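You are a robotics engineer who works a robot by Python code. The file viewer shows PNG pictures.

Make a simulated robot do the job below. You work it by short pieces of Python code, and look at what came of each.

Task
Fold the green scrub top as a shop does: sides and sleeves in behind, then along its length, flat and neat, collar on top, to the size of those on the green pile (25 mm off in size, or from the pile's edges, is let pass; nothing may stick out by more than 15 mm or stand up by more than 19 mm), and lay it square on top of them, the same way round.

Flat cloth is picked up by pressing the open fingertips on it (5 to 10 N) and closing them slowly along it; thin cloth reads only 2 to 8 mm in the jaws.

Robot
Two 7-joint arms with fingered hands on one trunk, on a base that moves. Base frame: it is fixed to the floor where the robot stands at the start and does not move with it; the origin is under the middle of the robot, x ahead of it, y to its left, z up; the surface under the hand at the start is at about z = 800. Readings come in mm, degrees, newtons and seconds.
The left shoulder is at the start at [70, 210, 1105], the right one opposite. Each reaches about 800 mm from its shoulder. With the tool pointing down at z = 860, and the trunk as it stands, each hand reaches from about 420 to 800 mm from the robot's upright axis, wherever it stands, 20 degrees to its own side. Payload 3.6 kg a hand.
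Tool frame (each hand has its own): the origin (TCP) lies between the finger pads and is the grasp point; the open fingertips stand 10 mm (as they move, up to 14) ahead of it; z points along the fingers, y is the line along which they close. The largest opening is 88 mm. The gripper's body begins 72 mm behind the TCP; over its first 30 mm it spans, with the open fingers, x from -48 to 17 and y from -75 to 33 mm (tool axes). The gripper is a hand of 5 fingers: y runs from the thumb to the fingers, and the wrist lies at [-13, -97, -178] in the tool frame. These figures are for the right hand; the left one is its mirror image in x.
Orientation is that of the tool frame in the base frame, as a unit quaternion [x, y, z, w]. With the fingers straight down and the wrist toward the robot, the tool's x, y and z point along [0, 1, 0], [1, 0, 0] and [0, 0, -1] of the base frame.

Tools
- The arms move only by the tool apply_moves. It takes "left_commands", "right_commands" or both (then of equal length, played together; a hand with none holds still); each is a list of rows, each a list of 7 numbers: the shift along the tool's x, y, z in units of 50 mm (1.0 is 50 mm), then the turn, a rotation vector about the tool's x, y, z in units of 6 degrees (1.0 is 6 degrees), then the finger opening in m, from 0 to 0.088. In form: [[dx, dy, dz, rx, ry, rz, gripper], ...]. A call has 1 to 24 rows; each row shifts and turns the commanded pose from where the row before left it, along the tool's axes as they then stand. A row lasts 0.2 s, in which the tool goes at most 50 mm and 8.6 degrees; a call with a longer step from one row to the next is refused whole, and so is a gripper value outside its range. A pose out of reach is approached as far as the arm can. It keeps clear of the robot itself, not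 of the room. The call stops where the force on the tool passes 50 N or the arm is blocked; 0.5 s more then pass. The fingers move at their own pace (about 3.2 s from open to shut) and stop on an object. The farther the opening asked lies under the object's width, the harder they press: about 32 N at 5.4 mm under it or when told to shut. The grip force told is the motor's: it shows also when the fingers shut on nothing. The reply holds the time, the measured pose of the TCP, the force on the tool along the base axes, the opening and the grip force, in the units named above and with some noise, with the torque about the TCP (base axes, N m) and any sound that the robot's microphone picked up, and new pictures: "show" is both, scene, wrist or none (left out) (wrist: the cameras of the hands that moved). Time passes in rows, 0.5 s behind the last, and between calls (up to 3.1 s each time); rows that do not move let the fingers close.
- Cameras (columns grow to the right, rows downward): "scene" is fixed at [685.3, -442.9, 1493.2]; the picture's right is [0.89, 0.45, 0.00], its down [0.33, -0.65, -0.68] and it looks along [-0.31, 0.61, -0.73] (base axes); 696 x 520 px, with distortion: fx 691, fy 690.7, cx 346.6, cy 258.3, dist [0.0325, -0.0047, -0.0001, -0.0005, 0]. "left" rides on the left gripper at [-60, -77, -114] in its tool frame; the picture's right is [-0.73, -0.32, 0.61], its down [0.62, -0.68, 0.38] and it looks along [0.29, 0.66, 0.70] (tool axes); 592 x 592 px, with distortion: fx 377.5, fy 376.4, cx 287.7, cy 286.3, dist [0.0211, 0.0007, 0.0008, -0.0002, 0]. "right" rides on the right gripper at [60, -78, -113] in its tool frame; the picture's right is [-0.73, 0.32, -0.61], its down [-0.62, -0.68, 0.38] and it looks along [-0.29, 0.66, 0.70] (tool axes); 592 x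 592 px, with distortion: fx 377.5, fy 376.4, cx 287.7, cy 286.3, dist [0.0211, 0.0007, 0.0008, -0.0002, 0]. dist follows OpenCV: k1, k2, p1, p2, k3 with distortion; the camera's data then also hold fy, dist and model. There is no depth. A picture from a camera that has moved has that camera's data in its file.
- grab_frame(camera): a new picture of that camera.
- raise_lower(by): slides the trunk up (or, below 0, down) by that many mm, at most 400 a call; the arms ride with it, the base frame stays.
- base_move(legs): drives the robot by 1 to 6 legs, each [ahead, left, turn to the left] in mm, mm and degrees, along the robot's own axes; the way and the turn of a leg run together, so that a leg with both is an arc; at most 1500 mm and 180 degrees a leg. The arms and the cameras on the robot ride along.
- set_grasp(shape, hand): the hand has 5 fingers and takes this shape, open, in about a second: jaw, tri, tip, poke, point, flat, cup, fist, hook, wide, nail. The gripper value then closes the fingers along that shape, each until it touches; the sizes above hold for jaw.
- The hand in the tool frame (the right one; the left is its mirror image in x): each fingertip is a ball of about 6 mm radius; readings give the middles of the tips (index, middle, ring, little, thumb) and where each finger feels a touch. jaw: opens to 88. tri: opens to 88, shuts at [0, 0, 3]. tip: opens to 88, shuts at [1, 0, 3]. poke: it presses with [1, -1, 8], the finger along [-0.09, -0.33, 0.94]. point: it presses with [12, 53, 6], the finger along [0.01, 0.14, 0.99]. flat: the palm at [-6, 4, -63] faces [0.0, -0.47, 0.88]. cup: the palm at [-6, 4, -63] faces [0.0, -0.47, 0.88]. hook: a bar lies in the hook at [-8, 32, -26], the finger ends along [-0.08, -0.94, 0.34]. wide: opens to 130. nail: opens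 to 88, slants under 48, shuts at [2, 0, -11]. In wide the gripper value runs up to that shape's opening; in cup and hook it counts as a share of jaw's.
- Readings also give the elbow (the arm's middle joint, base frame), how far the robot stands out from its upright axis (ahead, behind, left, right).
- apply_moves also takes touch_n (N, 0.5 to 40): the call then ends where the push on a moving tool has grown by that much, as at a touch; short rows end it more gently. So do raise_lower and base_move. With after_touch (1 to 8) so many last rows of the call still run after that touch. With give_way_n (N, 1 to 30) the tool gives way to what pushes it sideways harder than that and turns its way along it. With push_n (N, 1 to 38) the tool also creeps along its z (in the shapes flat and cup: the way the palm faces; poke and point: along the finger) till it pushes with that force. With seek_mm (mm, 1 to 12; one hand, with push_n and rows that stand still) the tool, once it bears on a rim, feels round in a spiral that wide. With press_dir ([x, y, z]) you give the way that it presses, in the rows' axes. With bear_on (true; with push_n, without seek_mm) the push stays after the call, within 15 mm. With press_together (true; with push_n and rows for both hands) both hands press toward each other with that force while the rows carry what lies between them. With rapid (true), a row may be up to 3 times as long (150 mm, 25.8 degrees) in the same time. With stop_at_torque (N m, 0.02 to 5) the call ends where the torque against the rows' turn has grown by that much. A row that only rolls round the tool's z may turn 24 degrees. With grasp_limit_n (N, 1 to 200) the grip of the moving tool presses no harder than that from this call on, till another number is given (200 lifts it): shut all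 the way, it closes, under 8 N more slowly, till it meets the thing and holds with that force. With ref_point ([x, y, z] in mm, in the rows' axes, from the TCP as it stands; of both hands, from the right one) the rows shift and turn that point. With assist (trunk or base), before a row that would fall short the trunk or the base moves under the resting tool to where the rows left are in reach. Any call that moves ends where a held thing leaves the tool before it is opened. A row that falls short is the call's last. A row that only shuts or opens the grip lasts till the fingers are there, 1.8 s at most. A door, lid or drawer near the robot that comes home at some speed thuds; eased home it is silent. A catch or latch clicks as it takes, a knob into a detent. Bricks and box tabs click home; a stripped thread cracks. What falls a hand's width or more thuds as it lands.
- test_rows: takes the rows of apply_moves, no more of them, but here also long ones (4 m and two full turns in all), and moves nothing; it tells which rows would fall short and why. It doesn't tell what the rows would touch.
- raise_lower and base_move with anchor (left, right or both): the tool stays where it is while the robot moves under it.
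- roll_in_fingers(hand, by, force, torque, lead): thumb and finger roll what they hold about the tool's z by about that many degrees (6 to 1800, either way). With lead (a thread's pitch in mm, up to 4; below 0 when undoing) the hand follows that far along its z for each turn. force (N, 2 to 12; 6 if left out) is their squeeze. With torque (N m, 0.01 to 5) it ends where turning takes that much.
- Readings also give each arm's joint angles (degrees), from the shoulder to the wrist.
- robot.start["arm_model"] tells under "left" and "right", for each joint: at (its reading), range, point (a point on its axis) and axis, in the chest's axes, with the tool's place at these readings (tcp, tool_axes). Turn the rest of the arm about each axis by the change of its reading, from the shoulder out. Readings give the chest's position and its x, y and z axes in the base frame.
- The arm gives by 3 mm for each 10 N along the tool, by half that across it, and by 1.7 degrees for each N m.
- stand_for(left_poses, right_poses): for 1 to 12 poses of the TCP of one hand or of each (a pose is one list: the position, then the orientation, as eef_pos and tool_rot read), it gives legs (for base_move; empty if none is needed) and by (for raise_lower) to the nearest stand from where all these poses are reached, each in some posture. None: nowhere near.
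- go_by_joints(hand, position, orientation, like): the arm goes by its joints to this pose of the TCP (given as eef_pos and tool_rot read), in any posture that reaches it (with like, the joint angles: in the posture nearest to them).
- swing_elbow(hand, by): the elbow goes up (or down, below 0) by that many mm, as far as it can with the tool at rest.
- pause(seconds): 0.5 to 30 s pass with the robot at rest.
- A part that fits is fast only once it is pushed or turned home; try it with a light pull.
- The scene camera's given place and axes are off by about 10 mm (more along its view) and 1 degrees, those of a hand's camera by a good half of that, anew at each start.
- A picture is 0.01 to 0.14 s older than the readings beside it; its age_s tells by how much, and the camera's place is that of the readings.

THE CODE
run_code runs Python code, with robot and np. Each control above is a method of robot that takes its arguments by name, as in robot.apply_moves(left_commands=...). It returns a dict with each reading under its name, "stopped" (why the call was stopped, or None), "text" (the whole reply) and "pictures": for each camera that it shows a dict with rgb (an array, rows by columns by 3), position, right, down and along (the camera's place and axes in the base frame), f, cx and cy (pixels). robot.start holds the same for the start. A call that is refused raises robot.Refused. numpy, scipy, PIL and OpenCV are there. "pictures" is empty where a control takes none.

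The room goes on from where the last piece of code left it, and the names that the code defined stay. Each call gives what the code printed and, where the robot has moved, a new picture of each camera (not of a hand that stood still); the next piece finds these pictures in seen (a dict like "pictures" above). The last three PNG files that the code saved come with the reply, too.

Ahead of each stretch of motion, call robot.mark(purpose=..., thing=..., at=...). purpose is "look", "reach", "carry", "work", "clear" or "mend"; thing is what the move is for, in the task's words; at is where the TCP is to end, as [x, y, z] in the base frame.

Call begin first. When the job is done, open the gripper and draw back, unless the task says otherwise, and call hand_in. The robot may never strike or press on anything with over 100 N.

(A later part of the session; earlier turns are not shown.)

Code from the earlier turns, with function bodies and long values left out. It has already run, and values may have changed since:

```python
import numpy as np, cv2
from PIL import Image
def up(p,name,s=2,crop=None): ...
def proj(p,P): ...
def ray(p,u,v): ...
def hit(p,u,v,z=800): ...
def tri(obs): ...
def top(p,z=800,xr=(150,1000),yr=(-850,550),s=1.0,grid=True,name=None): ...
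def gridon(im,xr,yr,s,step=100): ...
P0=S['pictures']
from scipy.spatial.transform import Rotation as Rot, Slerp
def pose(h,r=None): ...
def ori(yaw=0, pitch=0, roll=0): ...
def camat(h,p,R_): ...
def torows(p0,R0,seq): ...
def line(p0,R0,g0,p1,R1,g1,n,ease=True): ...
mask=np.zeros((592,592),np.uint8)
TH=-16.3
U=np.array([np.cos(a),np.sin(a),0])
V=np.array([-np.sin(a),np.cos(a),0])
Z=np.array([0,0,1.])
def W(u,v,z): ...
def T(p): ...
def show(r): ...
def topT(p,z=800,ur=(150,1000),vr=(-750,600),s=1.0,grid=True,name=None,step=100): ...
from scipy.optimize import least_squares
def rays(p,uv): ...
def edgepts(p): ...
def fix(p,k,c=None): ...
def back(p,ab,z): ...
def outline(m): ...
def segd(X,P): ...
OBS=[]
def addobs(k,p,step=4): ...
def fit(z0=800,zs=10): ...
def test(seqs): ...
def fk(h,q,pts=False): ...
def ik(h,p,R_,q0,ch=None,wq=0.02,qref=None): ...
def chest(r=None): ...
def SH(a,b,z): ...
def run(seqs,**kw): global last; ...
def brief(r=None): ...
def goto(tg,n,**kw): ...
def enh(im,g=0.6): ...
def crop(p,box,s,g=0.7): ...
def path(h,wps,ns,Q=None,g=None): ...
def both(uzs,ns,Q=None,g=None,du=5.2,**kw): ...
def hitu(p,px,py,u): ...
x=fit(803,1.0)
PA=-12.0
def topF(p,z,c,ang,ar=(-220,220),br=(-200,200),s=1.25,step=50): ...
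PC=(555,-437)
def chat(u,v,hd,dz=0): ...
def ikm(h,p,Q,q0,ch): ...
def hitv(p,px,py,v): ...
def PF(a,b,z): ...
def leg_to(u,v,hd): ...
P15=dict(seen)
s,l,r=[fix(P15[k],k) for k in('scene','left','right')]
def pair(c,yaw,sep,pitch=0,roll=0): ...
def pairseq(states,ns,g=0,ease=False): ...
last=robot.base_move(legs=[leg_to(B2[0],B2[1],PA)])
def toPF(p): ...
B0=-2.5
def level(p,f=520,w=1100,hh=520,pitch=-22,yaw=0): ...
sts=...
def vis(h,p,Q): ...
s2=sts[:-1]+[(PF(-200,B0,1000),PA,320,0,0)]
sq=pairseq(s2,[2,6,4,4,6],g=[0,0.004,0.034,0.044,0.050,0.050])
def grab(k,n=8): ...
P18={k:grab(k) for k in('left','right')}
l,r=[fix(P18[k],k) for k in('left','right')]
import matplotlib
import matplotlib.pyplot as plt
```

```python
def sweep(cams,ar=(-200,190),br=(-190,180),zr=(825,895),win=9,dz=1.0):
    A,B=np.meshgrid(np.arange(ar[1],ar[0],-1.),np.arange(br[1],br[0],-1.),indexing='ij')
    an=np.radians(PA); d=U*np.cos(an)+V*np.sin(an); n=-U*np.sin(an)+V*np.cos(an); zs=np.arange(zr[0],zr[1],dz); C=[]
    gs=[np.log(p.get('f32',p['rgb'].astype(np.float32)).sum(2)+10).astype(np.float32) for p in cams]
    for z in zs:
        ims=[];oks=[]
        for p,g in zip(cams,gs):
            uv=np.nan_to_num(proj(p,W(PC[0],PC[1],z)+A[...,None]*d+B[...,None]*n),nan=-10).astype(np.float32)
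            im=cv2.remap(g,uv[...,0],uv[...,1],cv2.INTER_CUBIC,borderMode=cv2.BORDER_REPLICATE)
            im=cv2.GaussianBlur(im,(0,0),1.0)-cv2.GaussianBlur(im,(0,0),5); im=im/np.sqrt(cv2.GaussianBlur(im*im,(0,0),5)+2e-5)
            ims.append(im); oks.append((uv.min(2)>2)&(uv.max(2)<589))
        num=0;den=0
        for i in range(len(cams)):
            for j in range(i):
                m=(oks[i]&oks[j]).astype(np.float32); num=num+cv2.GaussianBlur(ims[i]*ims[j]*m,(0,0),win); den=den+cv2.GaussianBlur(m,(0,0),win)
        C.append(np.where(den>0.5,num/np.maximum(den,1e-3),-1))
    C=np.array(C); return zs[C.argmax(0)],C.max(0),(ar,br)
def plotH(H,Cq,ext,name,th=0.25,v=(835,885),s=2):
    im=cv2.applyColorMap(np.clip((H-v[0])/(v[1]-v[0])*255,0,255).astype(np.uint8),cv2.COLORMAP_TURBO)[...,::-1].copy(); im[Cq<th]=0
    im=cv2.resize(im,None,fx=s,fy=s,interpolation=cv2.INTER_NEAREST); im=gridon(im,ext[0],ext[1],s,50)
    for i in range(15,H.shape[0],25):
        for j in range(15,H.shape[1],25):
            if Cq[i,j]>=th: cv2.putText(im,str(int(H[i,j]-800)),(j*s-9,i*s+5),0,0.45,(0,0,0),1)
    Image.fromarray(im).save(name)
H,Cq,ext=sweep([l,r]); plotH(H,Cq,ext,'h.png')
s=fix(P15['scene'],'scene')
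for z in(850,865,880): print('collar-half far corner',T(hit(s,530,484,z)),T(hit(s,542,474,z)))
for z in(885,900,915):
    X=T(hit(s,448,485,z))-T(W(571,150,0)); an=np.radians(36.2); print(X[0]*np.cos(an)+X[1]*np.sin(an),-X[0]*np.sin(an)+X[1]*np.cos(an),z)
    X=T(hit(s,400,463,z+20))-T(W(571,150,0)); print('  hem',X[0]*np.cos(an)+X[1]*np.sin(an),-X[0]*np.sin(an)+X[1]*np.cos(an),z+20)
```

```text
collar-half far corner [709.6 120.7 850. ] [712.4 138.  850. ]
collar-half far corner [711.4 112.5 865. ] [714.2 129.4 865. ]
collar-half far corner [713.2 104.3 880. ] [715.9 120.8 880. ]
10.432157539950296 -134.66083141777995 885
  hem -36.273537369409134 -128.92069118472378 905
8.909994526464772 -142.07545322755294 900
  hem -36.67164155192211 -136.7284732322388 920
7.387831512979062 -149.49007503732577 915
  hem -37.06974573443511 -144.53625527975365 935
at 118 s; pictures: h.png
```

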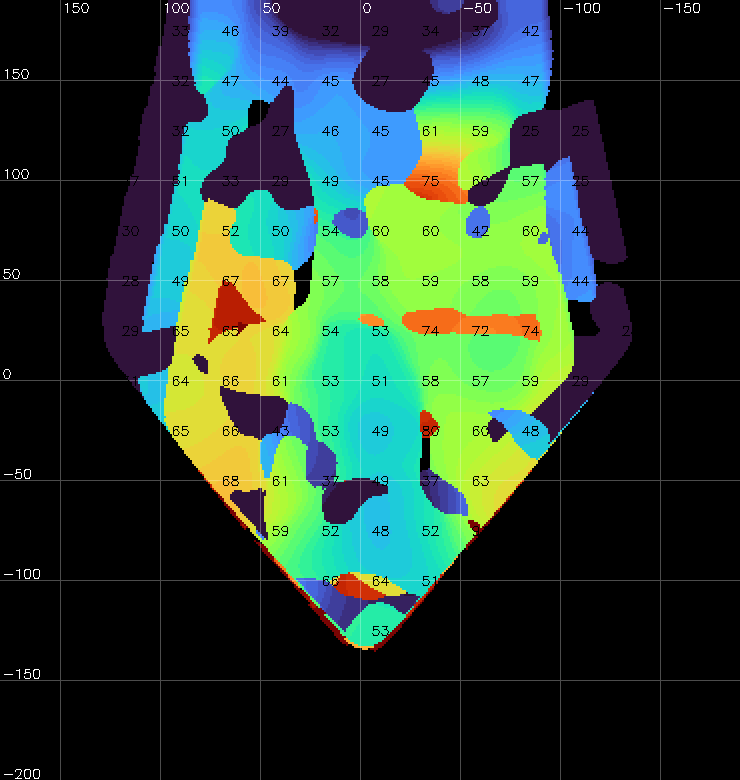

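```python
def side(a,b,z,yaw,pt,roll=0):
    return {'left':(PF(a,B0+b,z),ori(TH+PA-yaw,pt,-roll)),'right':(PF(a,B0-b,z),ori(TH+PA+yaw,pt,roll))}
gridp=np.array([PF(a,150,z) for a in np.linspace(-170,175,16) for z in(825,870)])
res=[]
for a in(0,40,80):
  for b in(220,260):
    for yaw in(45,60,75):
      for pt in(15,30):
        P=side(a,b,865,yaw,pt); v=vis('left',*P['left']).reshape(-1,2).all(1); aa=np.linspace(-170,175,16)[v]
        q=np.array([60,35,-90,90,20,-55,60.]); q,e,m=ikm('left',*P['left'],q,chest())
        print(a,b,yaw,pt,(aa.min(),aa.max()) if len(aa) else None,toPF(camat('left',*P['left'])['position']),round(e,1),round(m,1))
```

```text
0 220 45 15 (np.float64(-78.0), np.float64(60.0)) [-115.8  249.3  955.1] 0.0 44.5
0 220 45 30 (np.float64(-55.0), np.float64(37.0)) [-129.8  263.3  925. ] 0.0 54.5
0 220 60 15 (np.float64(-78.0), np.float64(14.0)) [-103.6  278.2  955.1] 0.0 35.6
0 220 60 30 (np.float64(-78.0), np.float64(14.0)) [-113.5  295.3  925. ] 0.0 34.5
0 220 75 15 (np.float64(-101.0), np.float64(-9.0)) [-84.4 303.  955.1] 0.0 31.9
0 220 75 30 (np.float64(-101.0), np.float64(-9.0)) [-89.5 322.1 925. ] 3.5 6.6
0 260 45 15 (np.float64(-55.0), np.float64(129.0)) [-115.8  289.3  955.1] 0.0 43.5
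0 260 45 30 (np.float64(-55.0), np.float64(129.0)) [-129.8  303.3  925. ] 0.0 47.7
0 260 60 15 (np.float64(-101.0), np.float64(60.0)) [-103.6  318.2  955.1] 0.0 36.7
0 260 60 30 (np.float64(-78.0), np.float64(60.0)) [-113.5  335.3  925. ] 0.0 26.0
0 260 75 15 (np.float64(-124.0), np.float64(14.0)) [-84.4 343.  955.1] 0.0 23.5
0 260 75 30 (np.float64(-124.0), np.float64(14.0)) [-89.5 362.1 925. ] 12.1 5.1
40 220 45 15 (np.float64(-32.0), np.float64(83.0)) [-75.8 249.3 955.1] 0.0 40.0
40 220 45 30 (np.float64(-32.0), np.float64(83.0)) [-89.8 263.3 925. ] 0.0 47.9
40 220 60 15 (np.float64(-55.0), np.float64(60.0)) [-63.6 278.2 955.1] 0.0 35.5
40 220 60 30 (np.float64(-32.0), np.float64(60.0)) [-73.5 295.3 925. ] 0.2 16.3
40 220 75 15 (np.float64(-78.0), np.float64(37.0)) [-44.4 303.  955.1] 5.4 9.5
40 220 75 30 (np.float64(-55.0), np.float64(37.0)) [-49.5 322.1 925. ] 22.6 9.2
40 260 45 15 (np.float64(-32.0), np.float64(152.0)) [-75.8 289.3 955.1] 0.0 40.2
40 260 45 30 (np.float64(-9.0), np.float64(152.0)) [-89.8 303.3 925. ] 0.0 40.6
40 260 60 15 (np.float64(-55.0), np.float64(83.0)) [-63.6 318.2 955.1] 0.0 30.9
40 260 60 30 (np.float64(-32.0), np.float64(83.0)) [-73.5 335.3 925. ] 7.7 9.4
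40 260 75 15 (np.float64(-78.0), np.float64(60.0)) [-44.4 343.  955.1] 12.7 9.3
40 260 75 30 (np.float64(-78.0), np.float64(60.0)) [-49.5 362.1 925. ] 30.8 9.2
80 220 45 15 (np.float64(14.0), np.float64(129.0)) [-35.8 249.3 955.1] 0.0 37.6
80 220 45 30 (np.float64(14.0), np.float64(129.0)) [-49.8 263.3 925. ] 0.0 25.2
80 220 60 15 (np.float64(-9.0), np.float64(106.0)) [-23.6 278.2 955.1] 6.6 9.3
80 220 60 30 (np.float64(-9.0), np.float64(83.0)) [-33.5 295.3 925. ] 19.3 9.2
80 220 75 15 (np.float64(-32.0), np.float64(83.0)) [ -4.4 303.  955.1] 27.0 9.2
80 220 75 30 (np.float64(-32.0), np.float64(83.0)) [ -9.5 322.1 925. ] 42.7 9.1
80 260 45 15 (np.float64(14.0), np.float64(175.0)) [-35.8 289.3 955.1] 0.0 29.6
80 260 45 30 (np.float64(14.0), np.float64(175.0)) [-49.8 303.3 925. ] 3.6 9.6
80 260 60 15 (np.float64(-9.0), np.float64(129.0)) [-23.6 318.2 955.1] 13.7 9.2
80 260 60 30 (np.float64(-9.0), np.float64(129.0)) [-33.5 335.3 925. ] 27.2 9.2
80 260 75 15 (np.float64(-55.0), np.float64(106.0)) [ -4.4 343.  955.1] 33.9 9.2
80 260 75 30 (np.float64(-32.0), np.float64(106.0)) [ -9.5 362.1 925. ] 50.5 9.2
at 118 s; pictures: none, as the robot has not moved
```

```python
P=side(50,265,865,45,30)
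sq={h:line(*pose(h),0.05,*P[h],0.05,12) for h in P}
r_=robot.test_rows(**{h+'_commands':torows(*pose(h),sq[h]) for h in sq}); print(r_['text'][:300])
if r_['text'].startswith('every row'):
    robot.mark(purpose='mend',thing='shoulders of the green scrub top',at=P['right'][0].tolist())
    run(sq); brief()
    P19={k:grab(k) for k in('left','right')}
    l19,r19=[fix(P19[k],k) for k in('left','right')]
    lv,rv=level(l19,800,1400,560,-15,-62),level(r19,800,1400,560,-15,62)
    Image.fromarray(np.vstack([lv['rgb'],rv['rgb']])).save('a.png')
```

```text
every row is in reach
left fingertips at the last pose, as now bent (base frame): [[582.0, -398.0, 876.0], [595.0, -394.0, 876.0], [609.0, -388.0, 880.0], [619.0, -381.0, 889.0], [571.0, -343.0, 847.0]]
right fingertips at the last pose, as now bent (base frame): [[353.0, -822.0, 878.0], [357.0, -83
left [ 658.3 -191.3  864.2] F [-1.7, -0.7, -2.0] w 50.0 gf 0.0 q [26.4, 22.7, -8.9, 37.7, 105.8, -53.7, -104.8]
right [ 547.8 -709.6  864.7] F [0.6, 0.1, -0.1] w 49.2 gf 0.0 q [25.1, 24.3, -13.1, 40.8, 109.1, -50.8, -102.9]
t 120.9 chest [-56.7, -330.9, 1358.0] stopped None
   left_fingertips: [[-5.4, 31.0, 4.8], [9.1, 31.0, 4.0], [23.6, 31.2, -0.1], [36.2, 33.4, -10.3], [-0.1, -32.0, 2.2]]
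   right_fingertips: [[5.3, 31.0, 2.8], [-9.3, 30.9, 2.6], [-22.5, 32.1, -0.3], [-35.7, 32.8, -10.2], [0.0, -32.1, 1.2]]
   left joints allow a turn about the tool's z of: [10.0, -30.0]
   right joints allow a turn about the tool's z of: [30.0, -10.0]
at 121 s; pictures: scene, right, left, a.png
```

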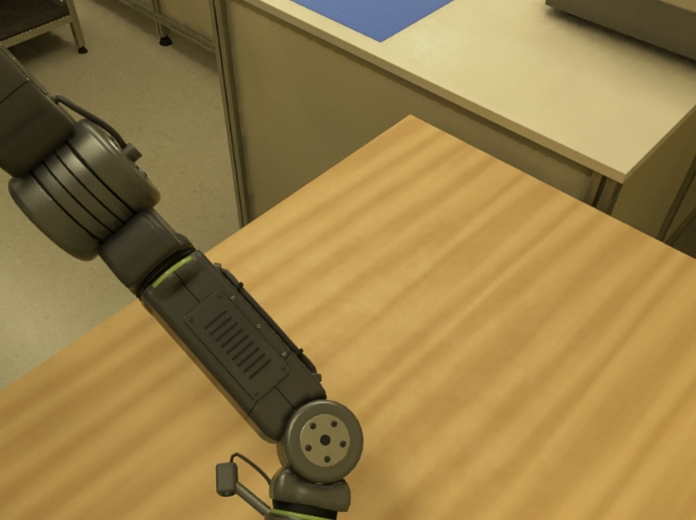

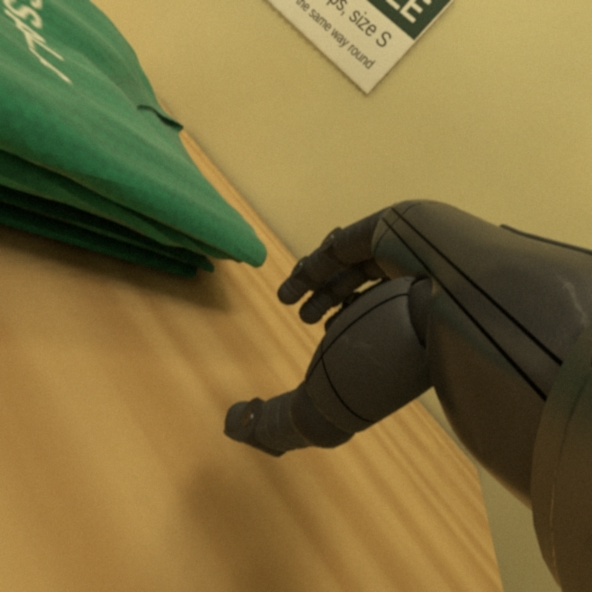

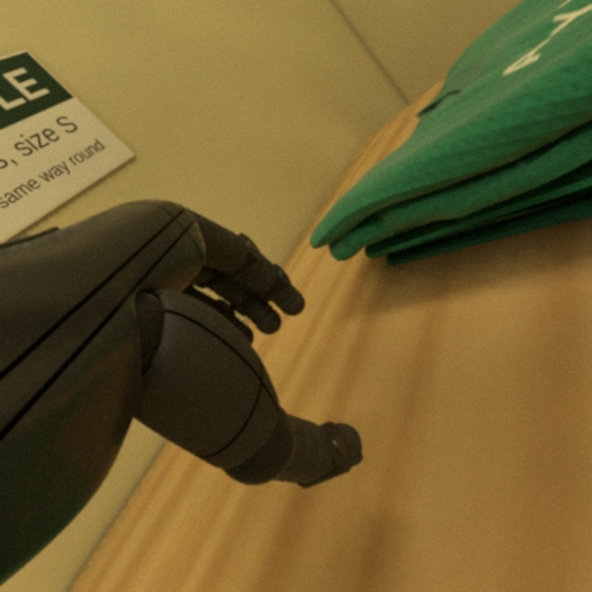

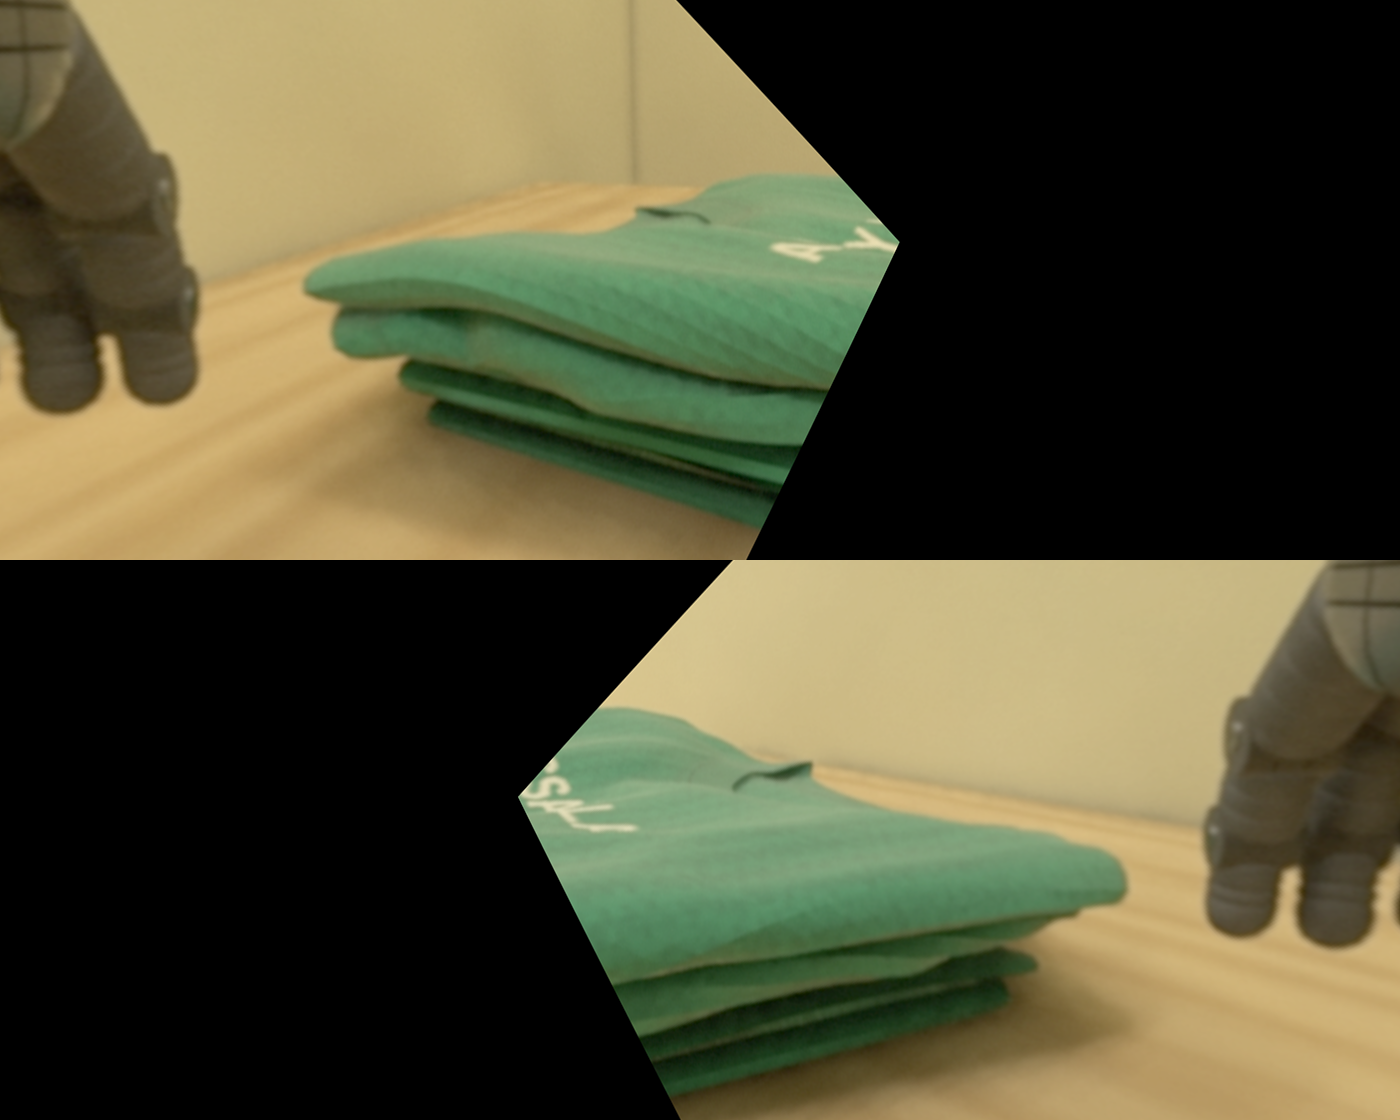

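```python
def hitb(p,px,py,b):
    d=ray(p,px,py); o_=toPF(p['position']); e=toPF(p['position']+d)-o_; return o_+e*(b-o_[1])/e[1]
def hitz(p,px,py,z): return toPF(hit(p,px,py,z))
for nm,ob in(('Lsh',[(lv,305,285),(l,274,162)]),('Rsh',[(rv,1126,885-560),(r,306,176)]),('Ltip',[(rv,811,763-560),(l,325,101),(r,179,17)]),('Rtip',[(lv,636,210),(r,271,122)]),('A',[(lv,790,250),(l,384,152),(r,80,40)])):
    X,e=tri(ob); print(nm,toPF(X),np.round(e,1))
print('pile TL',[hitz(lv,400,375,z) for z in(820,826)],'pile BL',[hitz(lv,430,412,z) for z in(806,812)])
print('hem L',[hitz(lv,333,335,z) for z in(835,840,845,850)])
print('pile TR',[hitz(rv,1038,965-560,z) for z in(820,826)],'pile BR',[hitz(rv,1008,993-560,z) for z in(806,812)])
print('hem R',[hitz(rv,1080,912-560,z) for z in(835,840,845,850)])
Image.fromarray(np.vstack([level(l19,1500,1400,560,-15,-62+0)['rgb'],level(r19,1500,1400,560,-15,52)['rgb']])).save('a.png')
def elev(p,b,s=3):
    A,Zs=np.meshgrid(np.arange(-120,200,1/s),np.arange(900,780,-1/s))
    an=np.radians(PA); d=U*np.cos(an)+V*np.sin(an)
    uv=np.nan_to_num(proj(p,PF(0,b,0)+A[...,None]*d+Zs[...,None]*Z),nan=-10).astype(np.float32)
    im=cv2.remap(enh(p['rgb'],.55),uv[...,0],uv[...,1],cv2.INTER_CUBIC); o_=im.copy()
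    for z in range(800,900,20): cv2.line(o_,(0,(900-z)*s),(im.shape[1],(900-z)*s),(255,255,255)); cv2.putText(im,str(z),(0,(900-z)*s),0,.45,(255,255,255))
    for a in range(-100,200,50): cv2.line(o_,((a+120)*s,0),((a+120)*s,im.shape[0]),(255,255,255)); cv2.putText(im,str(a),((a+120)*s,12),0,.45,(255,255,255))
    return cv2.addWeighted(im,.7,o_,.3,0)
Image.fromarray(np.vstack([elev(l19,135,4),elev(r19,-140,4)])).save('b.png')
```

```text
Lsh [144.7 151.1 856.3] [0.4 0.4]
Rsh [ 141.7 -172.7  843.9] [0.5 0.5]
Ltip [187.1  58.5 843.5] [0.9 1.8 1.4]
Rtip [180.3 -96.2 839. ] [0.9 0.9]
A [ 16.   59.9 860.8] [3.2 2.6 3.1]
pile TL [array([133. , 128.2, 820. ]), array([120.7, 138.7, 826. ])] pile BL [array([125.6, 123.5, 806. ]), array([115.1, 132.9, 812. ])]
hem L [array([150.2, 139.3, 835. ]), array([137.2, 148.8, 840. ]), array([124.1, 158.4, 845. ]), array([111., 168., 850.])]
pile TR [array([ 113.3, -166.2,  820. ]), array([ 101.5, -175.3,  826. ])] pile BR [array([ 113.9, -155.8,  806. ]), array([ 103.5, -164.3,  812. ])]
hem R [array([ 128.7, -167.2,  835. ]), array([ 116.3, -176. ,  840. ]), array([ 103.8, -184.8,  845. ]), array([  91.3, -193.6,  850. ])]
at 121 s; pictures: a.png, b.png
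```

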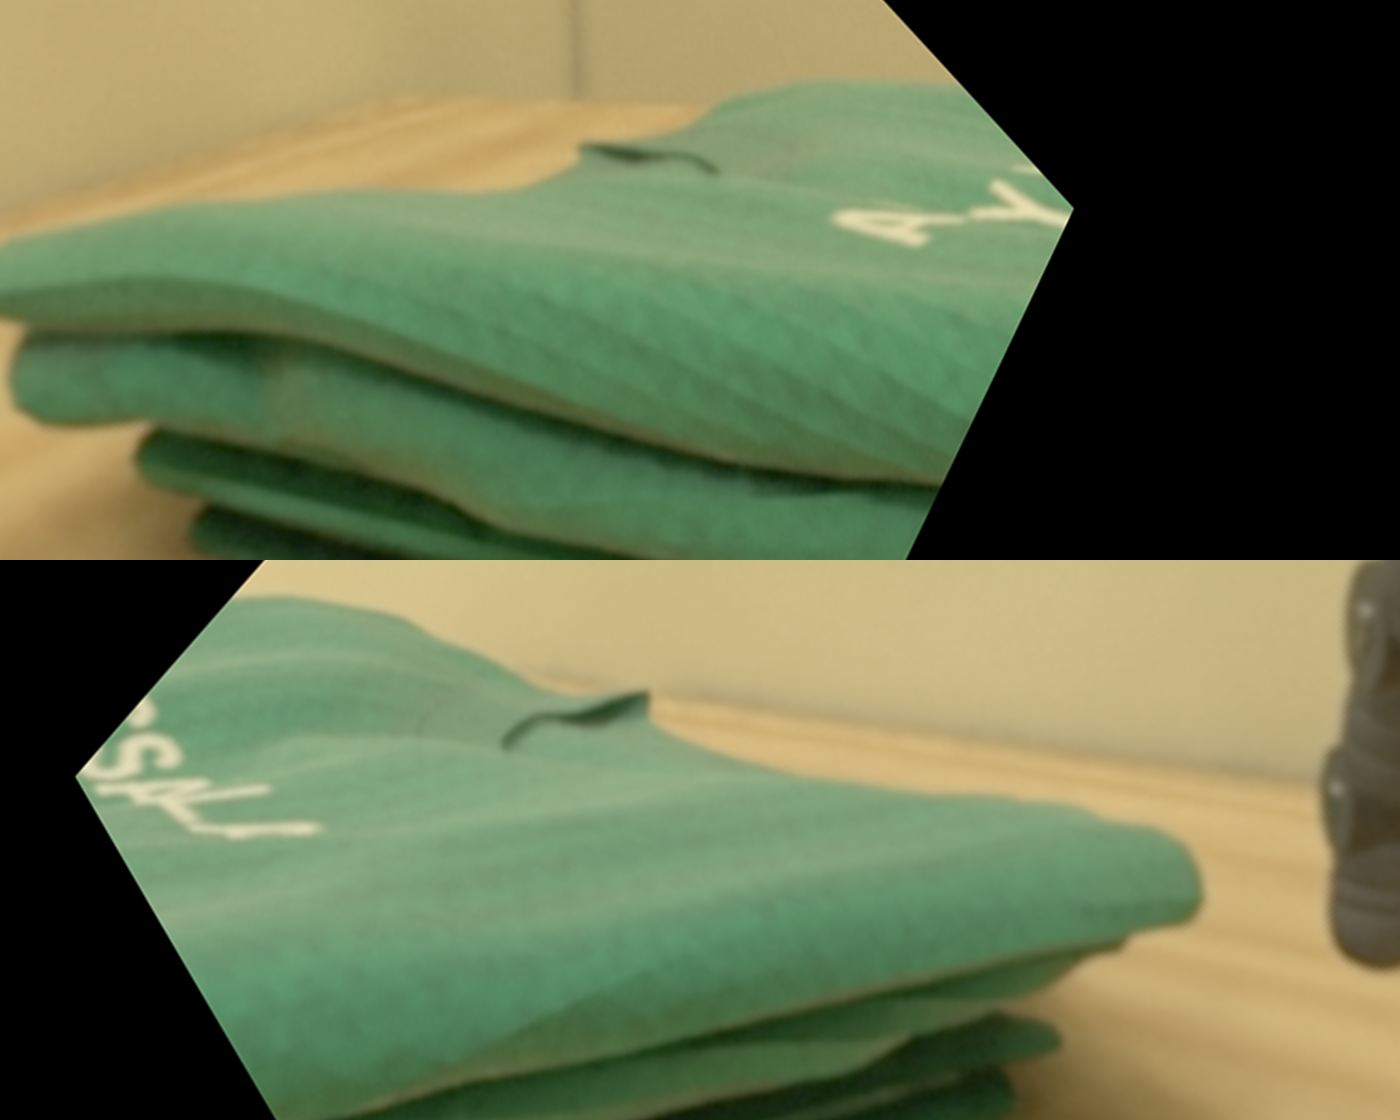

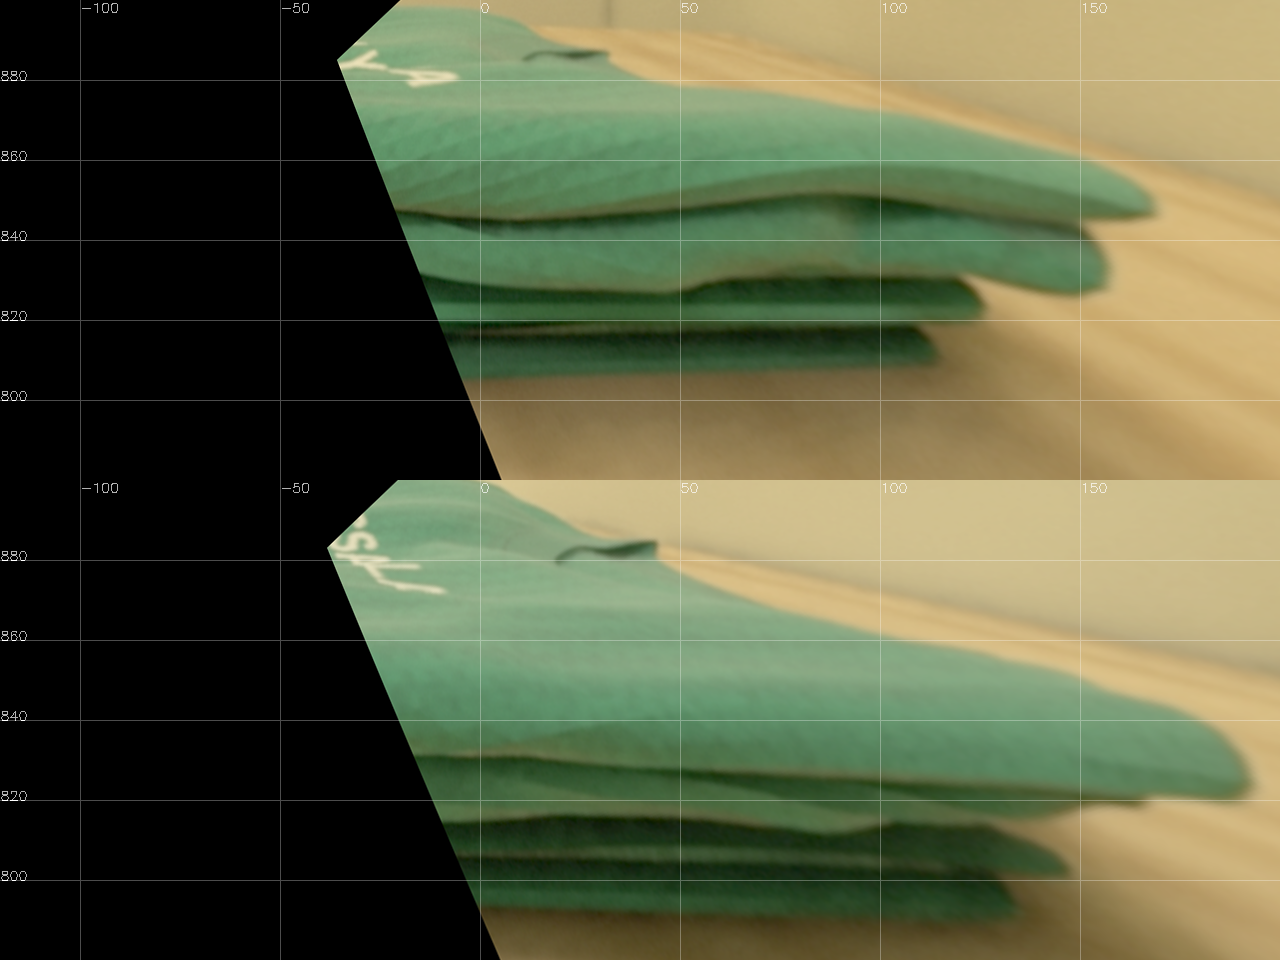

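```python
c_,A_=chest()
for dz in(0,-120,-200,-260):
  for yaw in(50,65,80):
    for pt in(45,52):
        q=np.array(last['left_joint angles']); out=[]
        for a,b,z in((70,200,858),(90,145,857),(90,105,864)):
            q,e,m=ikm('left',*side(a,b,z,yaw,pt)['left'],q,(c_+[0,0,dz],A_)); out+=[e,m]
        P_=fk('left',q,True)[2]
        print(dz,yaw,pt,np.round(out,1),q,toPF(c_+[0,0,dz]+A_@P_[3]),toPF(c_+[0,0,dz]+A_@P_[5]))
# fingertips projected in the hand cameras
ims=[]
for k in('left','right'):
    p,R_=pose(k); im=crop(P19[k],(200,230,400,480),4,.5)
    for cam,col in((P19[k],(255,0,0)),(fix(P19[k],k),(0,0,255))):
        for t in last[k+'_fingertips']:
            X=p+R_.apply(t); uv=proj(cam,X); d=(X-cam['position'])@cam['along']
            cv2.circle(im,(int((uv[0]+.5-200)*4),int((uv[1]+.5-230)*4)),int(6*377/d*4),col,1)
    ims.append(im)
Image.fromarray(np.hstack(ims)).save('a.png')
```

```text
0 50 45 [16.5  9.2 19.5  9.2 12.8  9.2] [  39.8    6.3  -19.    11.2  130.5  -54.1 -132.9] [-242.9  229.1 1140.8] [-36.4 252.4 934.6]
0 50 52 [27.1  9.2 29.8  9.2 23.1  9.2] [  38.2    6.1  -17.7   11.2  135.8  -57.4 -137.7] [-249.   228.9 1134.8] [-48.4 252.1 922.9]
0 65 45 [40.2  9.2 42.7  9.2 35.8  9.2] [  43.     8.5  -30.2   11.2  129.7  -59.8 -128.3] [-233.3  235.9 1151.7] [-17.9 265.8 955.8]
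0 65 52 [50.4  9.2 52.6  9.1 45.6  9.1] [  41.5    8.8  -31.6   11.1  137.5  -62.2 -132.2] [-239.   236.9 1145.8] [-29.  267.8 944.2]
0 80 45 [64.5  8.5 67.   9.1 60.2  9.1] [  46.     9.7  -39.1   11.1  128.5  -65.4 -126.7] [-224.5  238.9 1162.3] [ -0.8 271.6 976.4]
0 80 52 [74.8  6.6 76.9  9.1 69.9  9.1] [  44.6   10.1  -39.    11.1  134.2  -67.5 -129.2] [-229.7  240.9 1156.6] [-10.9 275.5 965.2]
-120 50 45 [ 0.  26.6  0.  31.6  0.  36.5] [ 24.2  14.7 -14.1  62.8 103.4 -44.5 -90. ] [-311.9  276.   977.5] [-25.1 259.4 921.3]
-120 50 52 [ 0.  23.6  0.  28.4  0.  33.8] [  24.5   13.9  -13.6   57.2  116.8  -47.2 -103.4] [-310.1  271.7  977.4] [-28.7 263.7 897.2]
-120 65 45 [ 0.  12.5  0.  17.6  0.  25.2] [  42.2   22.4  -44.6   41.4  138.8  -55.8 -107.8] [-249.1  303.1 1036.3] [ 19.4 283.9 921.3]
-120 65 52 [ 0.5  0.5  1.7  5.3  0.  16.1] [  42.6   17.4  -37.4   30.4  140.4  -64.9 -115.7] [-241.3  279.8 1034.4] [ 17.1 288.9 897.2]
-120 80 45 [20.   0.5 21.3  1.8 14.5  3.4] [  55.6   12.5  -52.2   11.3  140.4  -77.6 -117.2] [-198.6  249.2 1081.1] [ 49.9 291.2 932.3]
-120 80 52 [29.5  0.5 29.7  0.5 22.6  1.5] [  53.3   12.5  -46.3   11.2  141.   -79.5 -119.7] [-204.2  250.8 1072.6] [ 39.  294.6 915.7]
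-200 50 45 [ 0.  31.4  0.  36.3  0.  40.7] [ 25.1  21.8 -18.5  79.1  95.4 -40.3 -68.3] [-313.1  310.4  908.8] [-25.1 259.4 921.3]
-200 50 52 [ 0.  28.5  0.  33.6  0.  38.5] [ 22.9  18.  -13.5  75.9 104.6 -42.5 -81.4] [-319.9  293.2  898.4] [-28.7 263.7 897.2]
-200 65 45 [ 0.  19.8  0.  24.9  0.  30.5] [ 39.5  28.8 -37.2  62.9 125.2 -50.5 -87.5] [-265.9  337.2  958.9] [ 19.4 283.9 921.3]
-200 65 52 [ 0.  16.6  0.  22.4  0.  26.2] [ 39.2  28.1 -38.6  58.5 137.8 -52.3 -98.7] [-266.2  333.3  956.1] [ 17.1 288.9 897.2]
-200 80 45 [1.1 0.5 0.1 0.9 0.  9.3] [  55.6   23.5  -54.7   36.3  142.1  -71.7 -102.3] [-210.7  305.8 1008. ] [ 68.7 296.  921.3]
-200 80 52 [9.6 0.5 6.5 0.5 0.1 1.4] [  55.7   18.5  -49.1   24.9  143.7  -79.6 -108.4] [-203.4  281.7 1006. ] [ 67.7 301.4 897.3]
-260 50 45 [ 0.  32.6  0.  37.   0.  40.5] [ 28.2  25.7 -19.8  87.4  88.5 -40.5 -53.3] [-303.6  329.   863.6] [-25.1 259.4 921.3]
-260 50 52 [ 0.  32.1  0.  37.2  0.  41.9] [ 25.3  23.1 -16.6  85.3  99.  -39.1 -66.3] [-312.8  317.7  852.2] [-28.7 263.7 897.2]
-260 65 45 [ 0.  21.6  0.  26.5  0.  31.7] [ 41.2  31.8 -34.8  72.4 118.9 -49.3 -74.8] [-265.   352.5  911. ] [ 19.4 283.9 921.3]
-260 65 52 [ 0.  20.2  0.  25.3  0.  31. ] [ 38.9  30.4 -33.   69.6 128.2 -50.  -84.7] [-269.9  346.4  901.4] [ 17.1 288.9 897.2]
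-260 80 45 [ 0.   3.1  0.   8.5  0.  14.8] [ 57.4  30.2 -55.   51.  141.6 -66.2 -92.1] [-217.8  338.8  962.9] [ 68.8 296.  921.3]
-260 80 52 [ 0.3  0.5  0.   3.4  0.  10.2] [ 54.   26.9 -47.6  46.2 142.6 -70.8 -96.4] [-219.6  324.9  947.5] [ 67.8 301.4 897.2]
at 121 s; pictures: a.png
```

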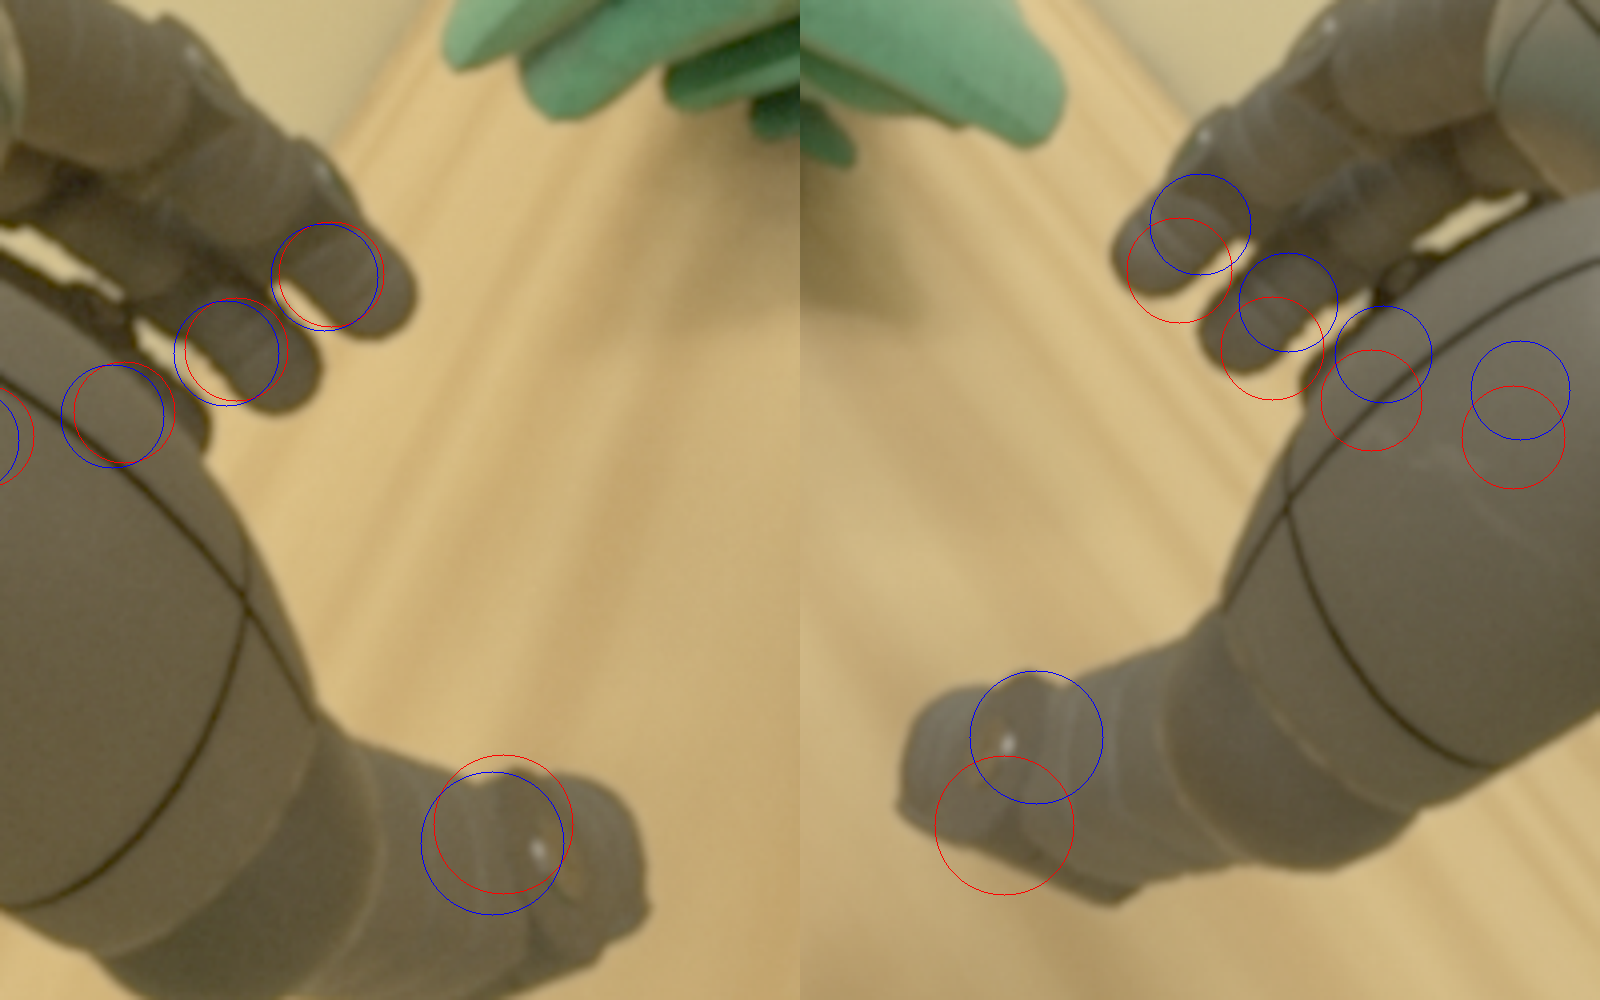

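```python
ALL={}
for n in(0,1,2,3,4,5,6,7,8,9,10,11,12,13,14,15,16,17,18,19):
    P=globals().get('P%d'%n)
    if P:
        for k in('left','right'):
            if k in P: ALL[(n,k)]=P[k]
UW=955.
def wallim(p,vr=(-1000,-250),zr=(850,1250)):
    Vv,Zz=np.meshgrid(np.arange(vr[1],vr[0],-1.),np.arange(zr[1],zr[0],-1.))
    uv=np.nan_to_num(proj(p,U*UW+Vv[...,None]*V+Zz[...,None]*Z),nan=-10).astype(np.float32)
    return cv2.remap(p['rgb'],uv[...,0],uv[...,1],cv2.INTER_CUBIC),uv
keys=[(0,'right'),(1,'right'),(4,'right'),(8,'right'),(16,'right'),(19,'right'),(16,'left'),(17,'left'),(18,'left'),(19,'left')]
WI={k:wallim(ALL[k]) for k in keys}
ims=[cv2.resize(WI[k][0],None,fx=.6,fy=.6) for k in keys]+[np.zeros((240,450,3),np.uint8)]*2
Image.fromarray(np.vstack([np.hstack(ims[i:i+3]) for i in(0,3,6,9)])).save('a.png')
```

```text
at 121 s; pictures: a.png
```

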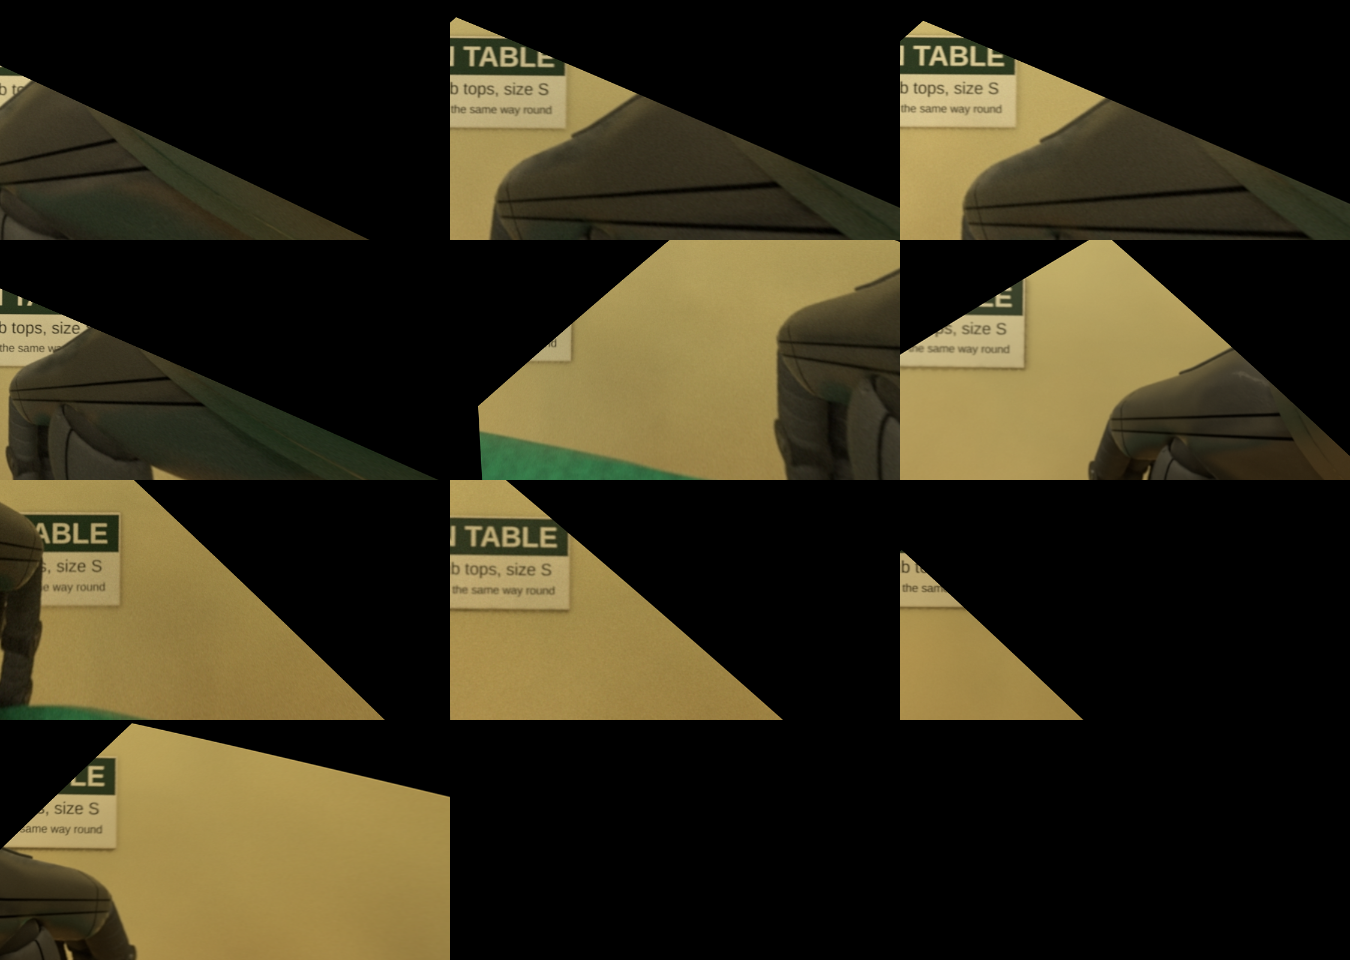

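```python
VR_=(-520,-100); ZR_=(990,1240)
WI={k:wallim(ALL[k],VR_,ZR_) for k in keys}
def gray(im): return cv2.GaussianBlur(im.astype(np.float32).mean(2),(0,0),0.8)
def valid(k):
    im,uv=WI[k]; ok=(uv.min(2)>1)&(uv.max(2)<590)
    uu=uv[...,0] if k[1]=='right' else 591-uv[...,0]
    ok[ok]&=cv2.dilate(mask,np.ones((9,9),np.uint8))[uv[...,1][ok].astype(int),uu[ok].astype(int)]==0
    return ok
TR=[]
for ref in[(17,'left'),(1,'right')]:
    g0=gray(WI[ref][0]); ok0=cv2.erode(valid(ref).astype(np.uint8),np.ones((29,29),np.uint8),borderValue=0)
    for (c,r_) in cv2.goodFeaturesToTrack(g0,45,0.02,16,mask=ok0,blockSize=7)[:,0].astype(int):
        tp=g0[r_-13:r_+14,c-13:c+14]; tr=[(ref,WI[ref][1][r_,c])]
        for k in keys:
            if k==ref: continue
            g=np.pad(gray(WI[k][0]),40); v=np.pad(valid(k),40)
            R_=cv2.matchTemplate(g[r_+40-33:r_+40+34,c+40-33:c+40+34],tp,cv2.TM_CCOEFF_NORMED); i,j=np.unravel_index(R_.argmax(),R_.shape)
            if R_.max()<.9 or min(i,j)<1 or max(i,j)>39: continue
            ri,cj=r_+i-20,c+j-20
            if not v[ri+27:ri+54,cj+27:cj+54].all(): continue
            di=(R_[i-1,j]-R_[i+1,j])/(2*(R_[i-1,j]-2*R_[i,j]+R_[i+1,j])); dj=(R_[i,j-1]-R_[i,j+1])/(2*(R_[i,j-1]-2*R_[i,j]+R_[i,j+1]))
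            tr.append((k,proj(ALL[k],U*UW+V*(VR_[1]-cj-dj)+Z*(ZR_[1]-ri-di))))
        if len(tr)>1: TR.append(tr)
print(len(TR),{k:sum(any(o_[0]==k for o_ in t) for t in TR) for k in keys})
SG=[(t[0][0],rays(ALL[t[0][0]],t[0][1])[0],k,rays(ALL[k],uv)[0]) for t in TR for k,uv in t[1:]]
# table edges
EDG={'L':((200,583),(930,583),(0,1)),'R':((200,-935),(930,-935),(0,-1)),'N':((184,560),(190,-900),(-1,0))}
ED=[]
for k,p in ALL.items():
    im=cv2.GaussianBlur(p['rgb'].astype(np.float32),(0,0),.8); wd=im[...,0]-im[...,1]
    for e,(A0,A1,nn) in EDG.items():
        if e=='N' and p['position']@U<170: continue
        pts=[]
        for t in np.linspace(0,1,40):
            uv_=np.array(A0)*(1-t)+np.array(A1)*t; ss=np.arange(-25,25.1,.5)
            uv=proj(p,np.array([W(uv_[0]+nn[0]*s_,uv_[1]+nn[1]*s_,801) for s_ in ss]))
            if np.isnan(uv).any() or uv.min()<2 or uv.max()>589: continue
            uu=uv[:,0] if k[1]=='right' else 591-uv[:,0]
            if mask[uv[:,1].astype(int),uu.astype(int)].any(): continue
            w=cv2.remap(wd,uv[None,:,0].astype(np.float32),uv[None,:,1].astype(np.float32),cv2.INTER_LINEAR)[0]
            wi,wo=w[:20].mean(),w[-20:].mean()
            if wi<30 or wo>wi-14 or w.min()<-5: continue
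            th=(wi+wo)/2; idx=np.nonzero((w[:-1]>th)&(w[1:]<=th))[0]
            if len(idx)!=1: continue
            i=idx[0]; f=(w[i]-th)/(w[i]-w[i+1]); pts.append(uv[i]*(1-f)+uv[i+1]*f)
        if len(pts)>3: ED.append((k,e,rays(p,np.array(pts))))
print([(k,e,len(a)) for k,e,a in ED])
station=lambda n:0 if n==0 else 1 if n<=12 else 2 if n<=15 else 3
OB2=[]
for k,p,ab in OBS:
    n=0 if any(p is q for q in P0.values()) else 1
    OB2.append((k,n,p,ab))
def camfix(p,k,st,cs,so):
    q=fix(p,k,cs[k])
    if k!='scene':
        Rz=Rot.from_euler('z',so[st,2],degrees=True).as_matrix(); q['position']=Rz@q['position']+[so[st,0],so[st,1],0]
        for a in('right','down','along'): q[a]=Rz@q[a]
    return q
def f2(x,det=False):
    m=x[:16]; cs=dict(zip(('scene','left','right'),x[16:34].reshape(3,6))); so=x[34:46].reshape(4,3); wl=x[46:48]; el=dict(zip('LRN',x[48:54].reshape(3,2))); zt=x[54]
    P=outline(m); r1=[segd(T(back(camfix(p,k,n,cs,so),ab,zt+2.5))[:,:2],P)/3 for k,n,p,ab in OB2]
    C={k:camfix(p,k[1],station(k[0]),cs,so) for k,p in ALL.items()}
    nw=U+V*wl[1]/1000
    def onwall(c,ab):
        d=ab@np.array([c['right'],c['down'],c['along']]); return c['position']+d*(wl[0]-c['position']@nw)/(d@nw)
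    r2=[]
    for k0,a0,k1,a1 in SG:
        X=onwall(C[k0],a0)-C[k1]['position']; c=C[k1]; z=X@c['along']; r2+=[(X@c['right']/z-a1[0])*377/2,(X@c['down']/z-a1[1])*377/2]
    r3=[]
    for k,e,ab in ED:
        X=T(back(C[k],ab,zt)); r3.append(((X[:,1]-el[e][0]-el[e][1]*(X[:,0]-560)/1000) if e!='N' else (X[:,0]-el[e][0]-el[e][1]*X[:,1]/1000))/5)
    pr=np.concatenate([cs['scene']/[7,7,10,.7,.7,.7],cs['left']/[4,4,4,.5,.5,.5],cs['right']/[4,4,4,.5,.5,.5],(so/[1,1,.1]).ravel(),[(zt-800.5)/.7]])
    if det: print('rms shirt',np.concatenate(r1).std()*3,'sign px',np.std(r2)*2,'edges',np.concatenate(r3).std()*5)
    return np.concatenate(r1+[r2]+r3+[pr])
x0=np.r_[x[:16],np.zeros(30),955,0,583,0,-935,0,186,0,800.5]
sol=least_squares(f2,x0,loss='soft_l1',max_nfev=30); f2(sol.x,True)
print(sol.x[:16]); print(np.array2string(sol.x[16:34].reshape(3,6),precision=2)); print(np.array2string(sol.x[34:46].reshape(4,3),precision=2)); print(sol.x[46:])
```

```text
84 {(0, 'right'): 20, (1, 'right'): 73, (4, 'right'): 61, (8, 'right'): 32, (16, 'right'): 0, (19, 'right'): 16, (16, 'left'): 23, (17, 'left'): 83, (18, 'left'): 9, (19, 'left'): 17}
[((0, 'left'), 'L', 7), ((1, 'left'), 'L', 6), ((2, 'left'), 'L', 4), ((4, 'left'), 'L', 4), ((6, 'left'), 'L', 8), ((7, 'left'), 'L', 7), ((8, 'left'), 'L', 4), ((9, 'left'), 'L', 9), ((10, 'left'), 'L', 4), ((11, 'left'), 'L', 10), ((12, 'left'), 'L', 4), ((13, 'left'), 'L', 19), ((14, 'left'), 'L', 19), ((14, 'right'), 'L', 19), ((15, 'left'), 'L', 31), ((15, 'left'), 'N', 4), ((15, 'right'), 'L', 31), ((16, 'right'), 'R', 8), ((18, 'right'), 'R', 12), ((19, 'right'), 'R', 8)]
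rms shirt 0.5236916916833647 sign px 0.5525628825366101 edges 1.5200192938145523
[ 563.4    0.8 -222.3  245.5  192.   296.7  172.1  383.6  308.4  213.8  415.2   92.4  460.3   79.5  474.6  453.3]
[[  3.76  -1.32 -16.25   0.68   0.17  -0.66]
 [ -3.22   1.59   4.     0.47  -0.06  -0.29]
 [ -2.05   4.17  -6.77   0.25   0.38  -0.6 ]]
[[ 0.59 -0.47  0.02]
 [ 0.32  0.06 -0.  ]
 [-0.12 -0.47 -0.08]
 [-1.23  1.29  0.04]]
[ 952.    23.1  595.    17.2 -935.8    9.4  185.1  -14.1  800.4]
at 121 s; pictures: none, as the robot has not moved
```

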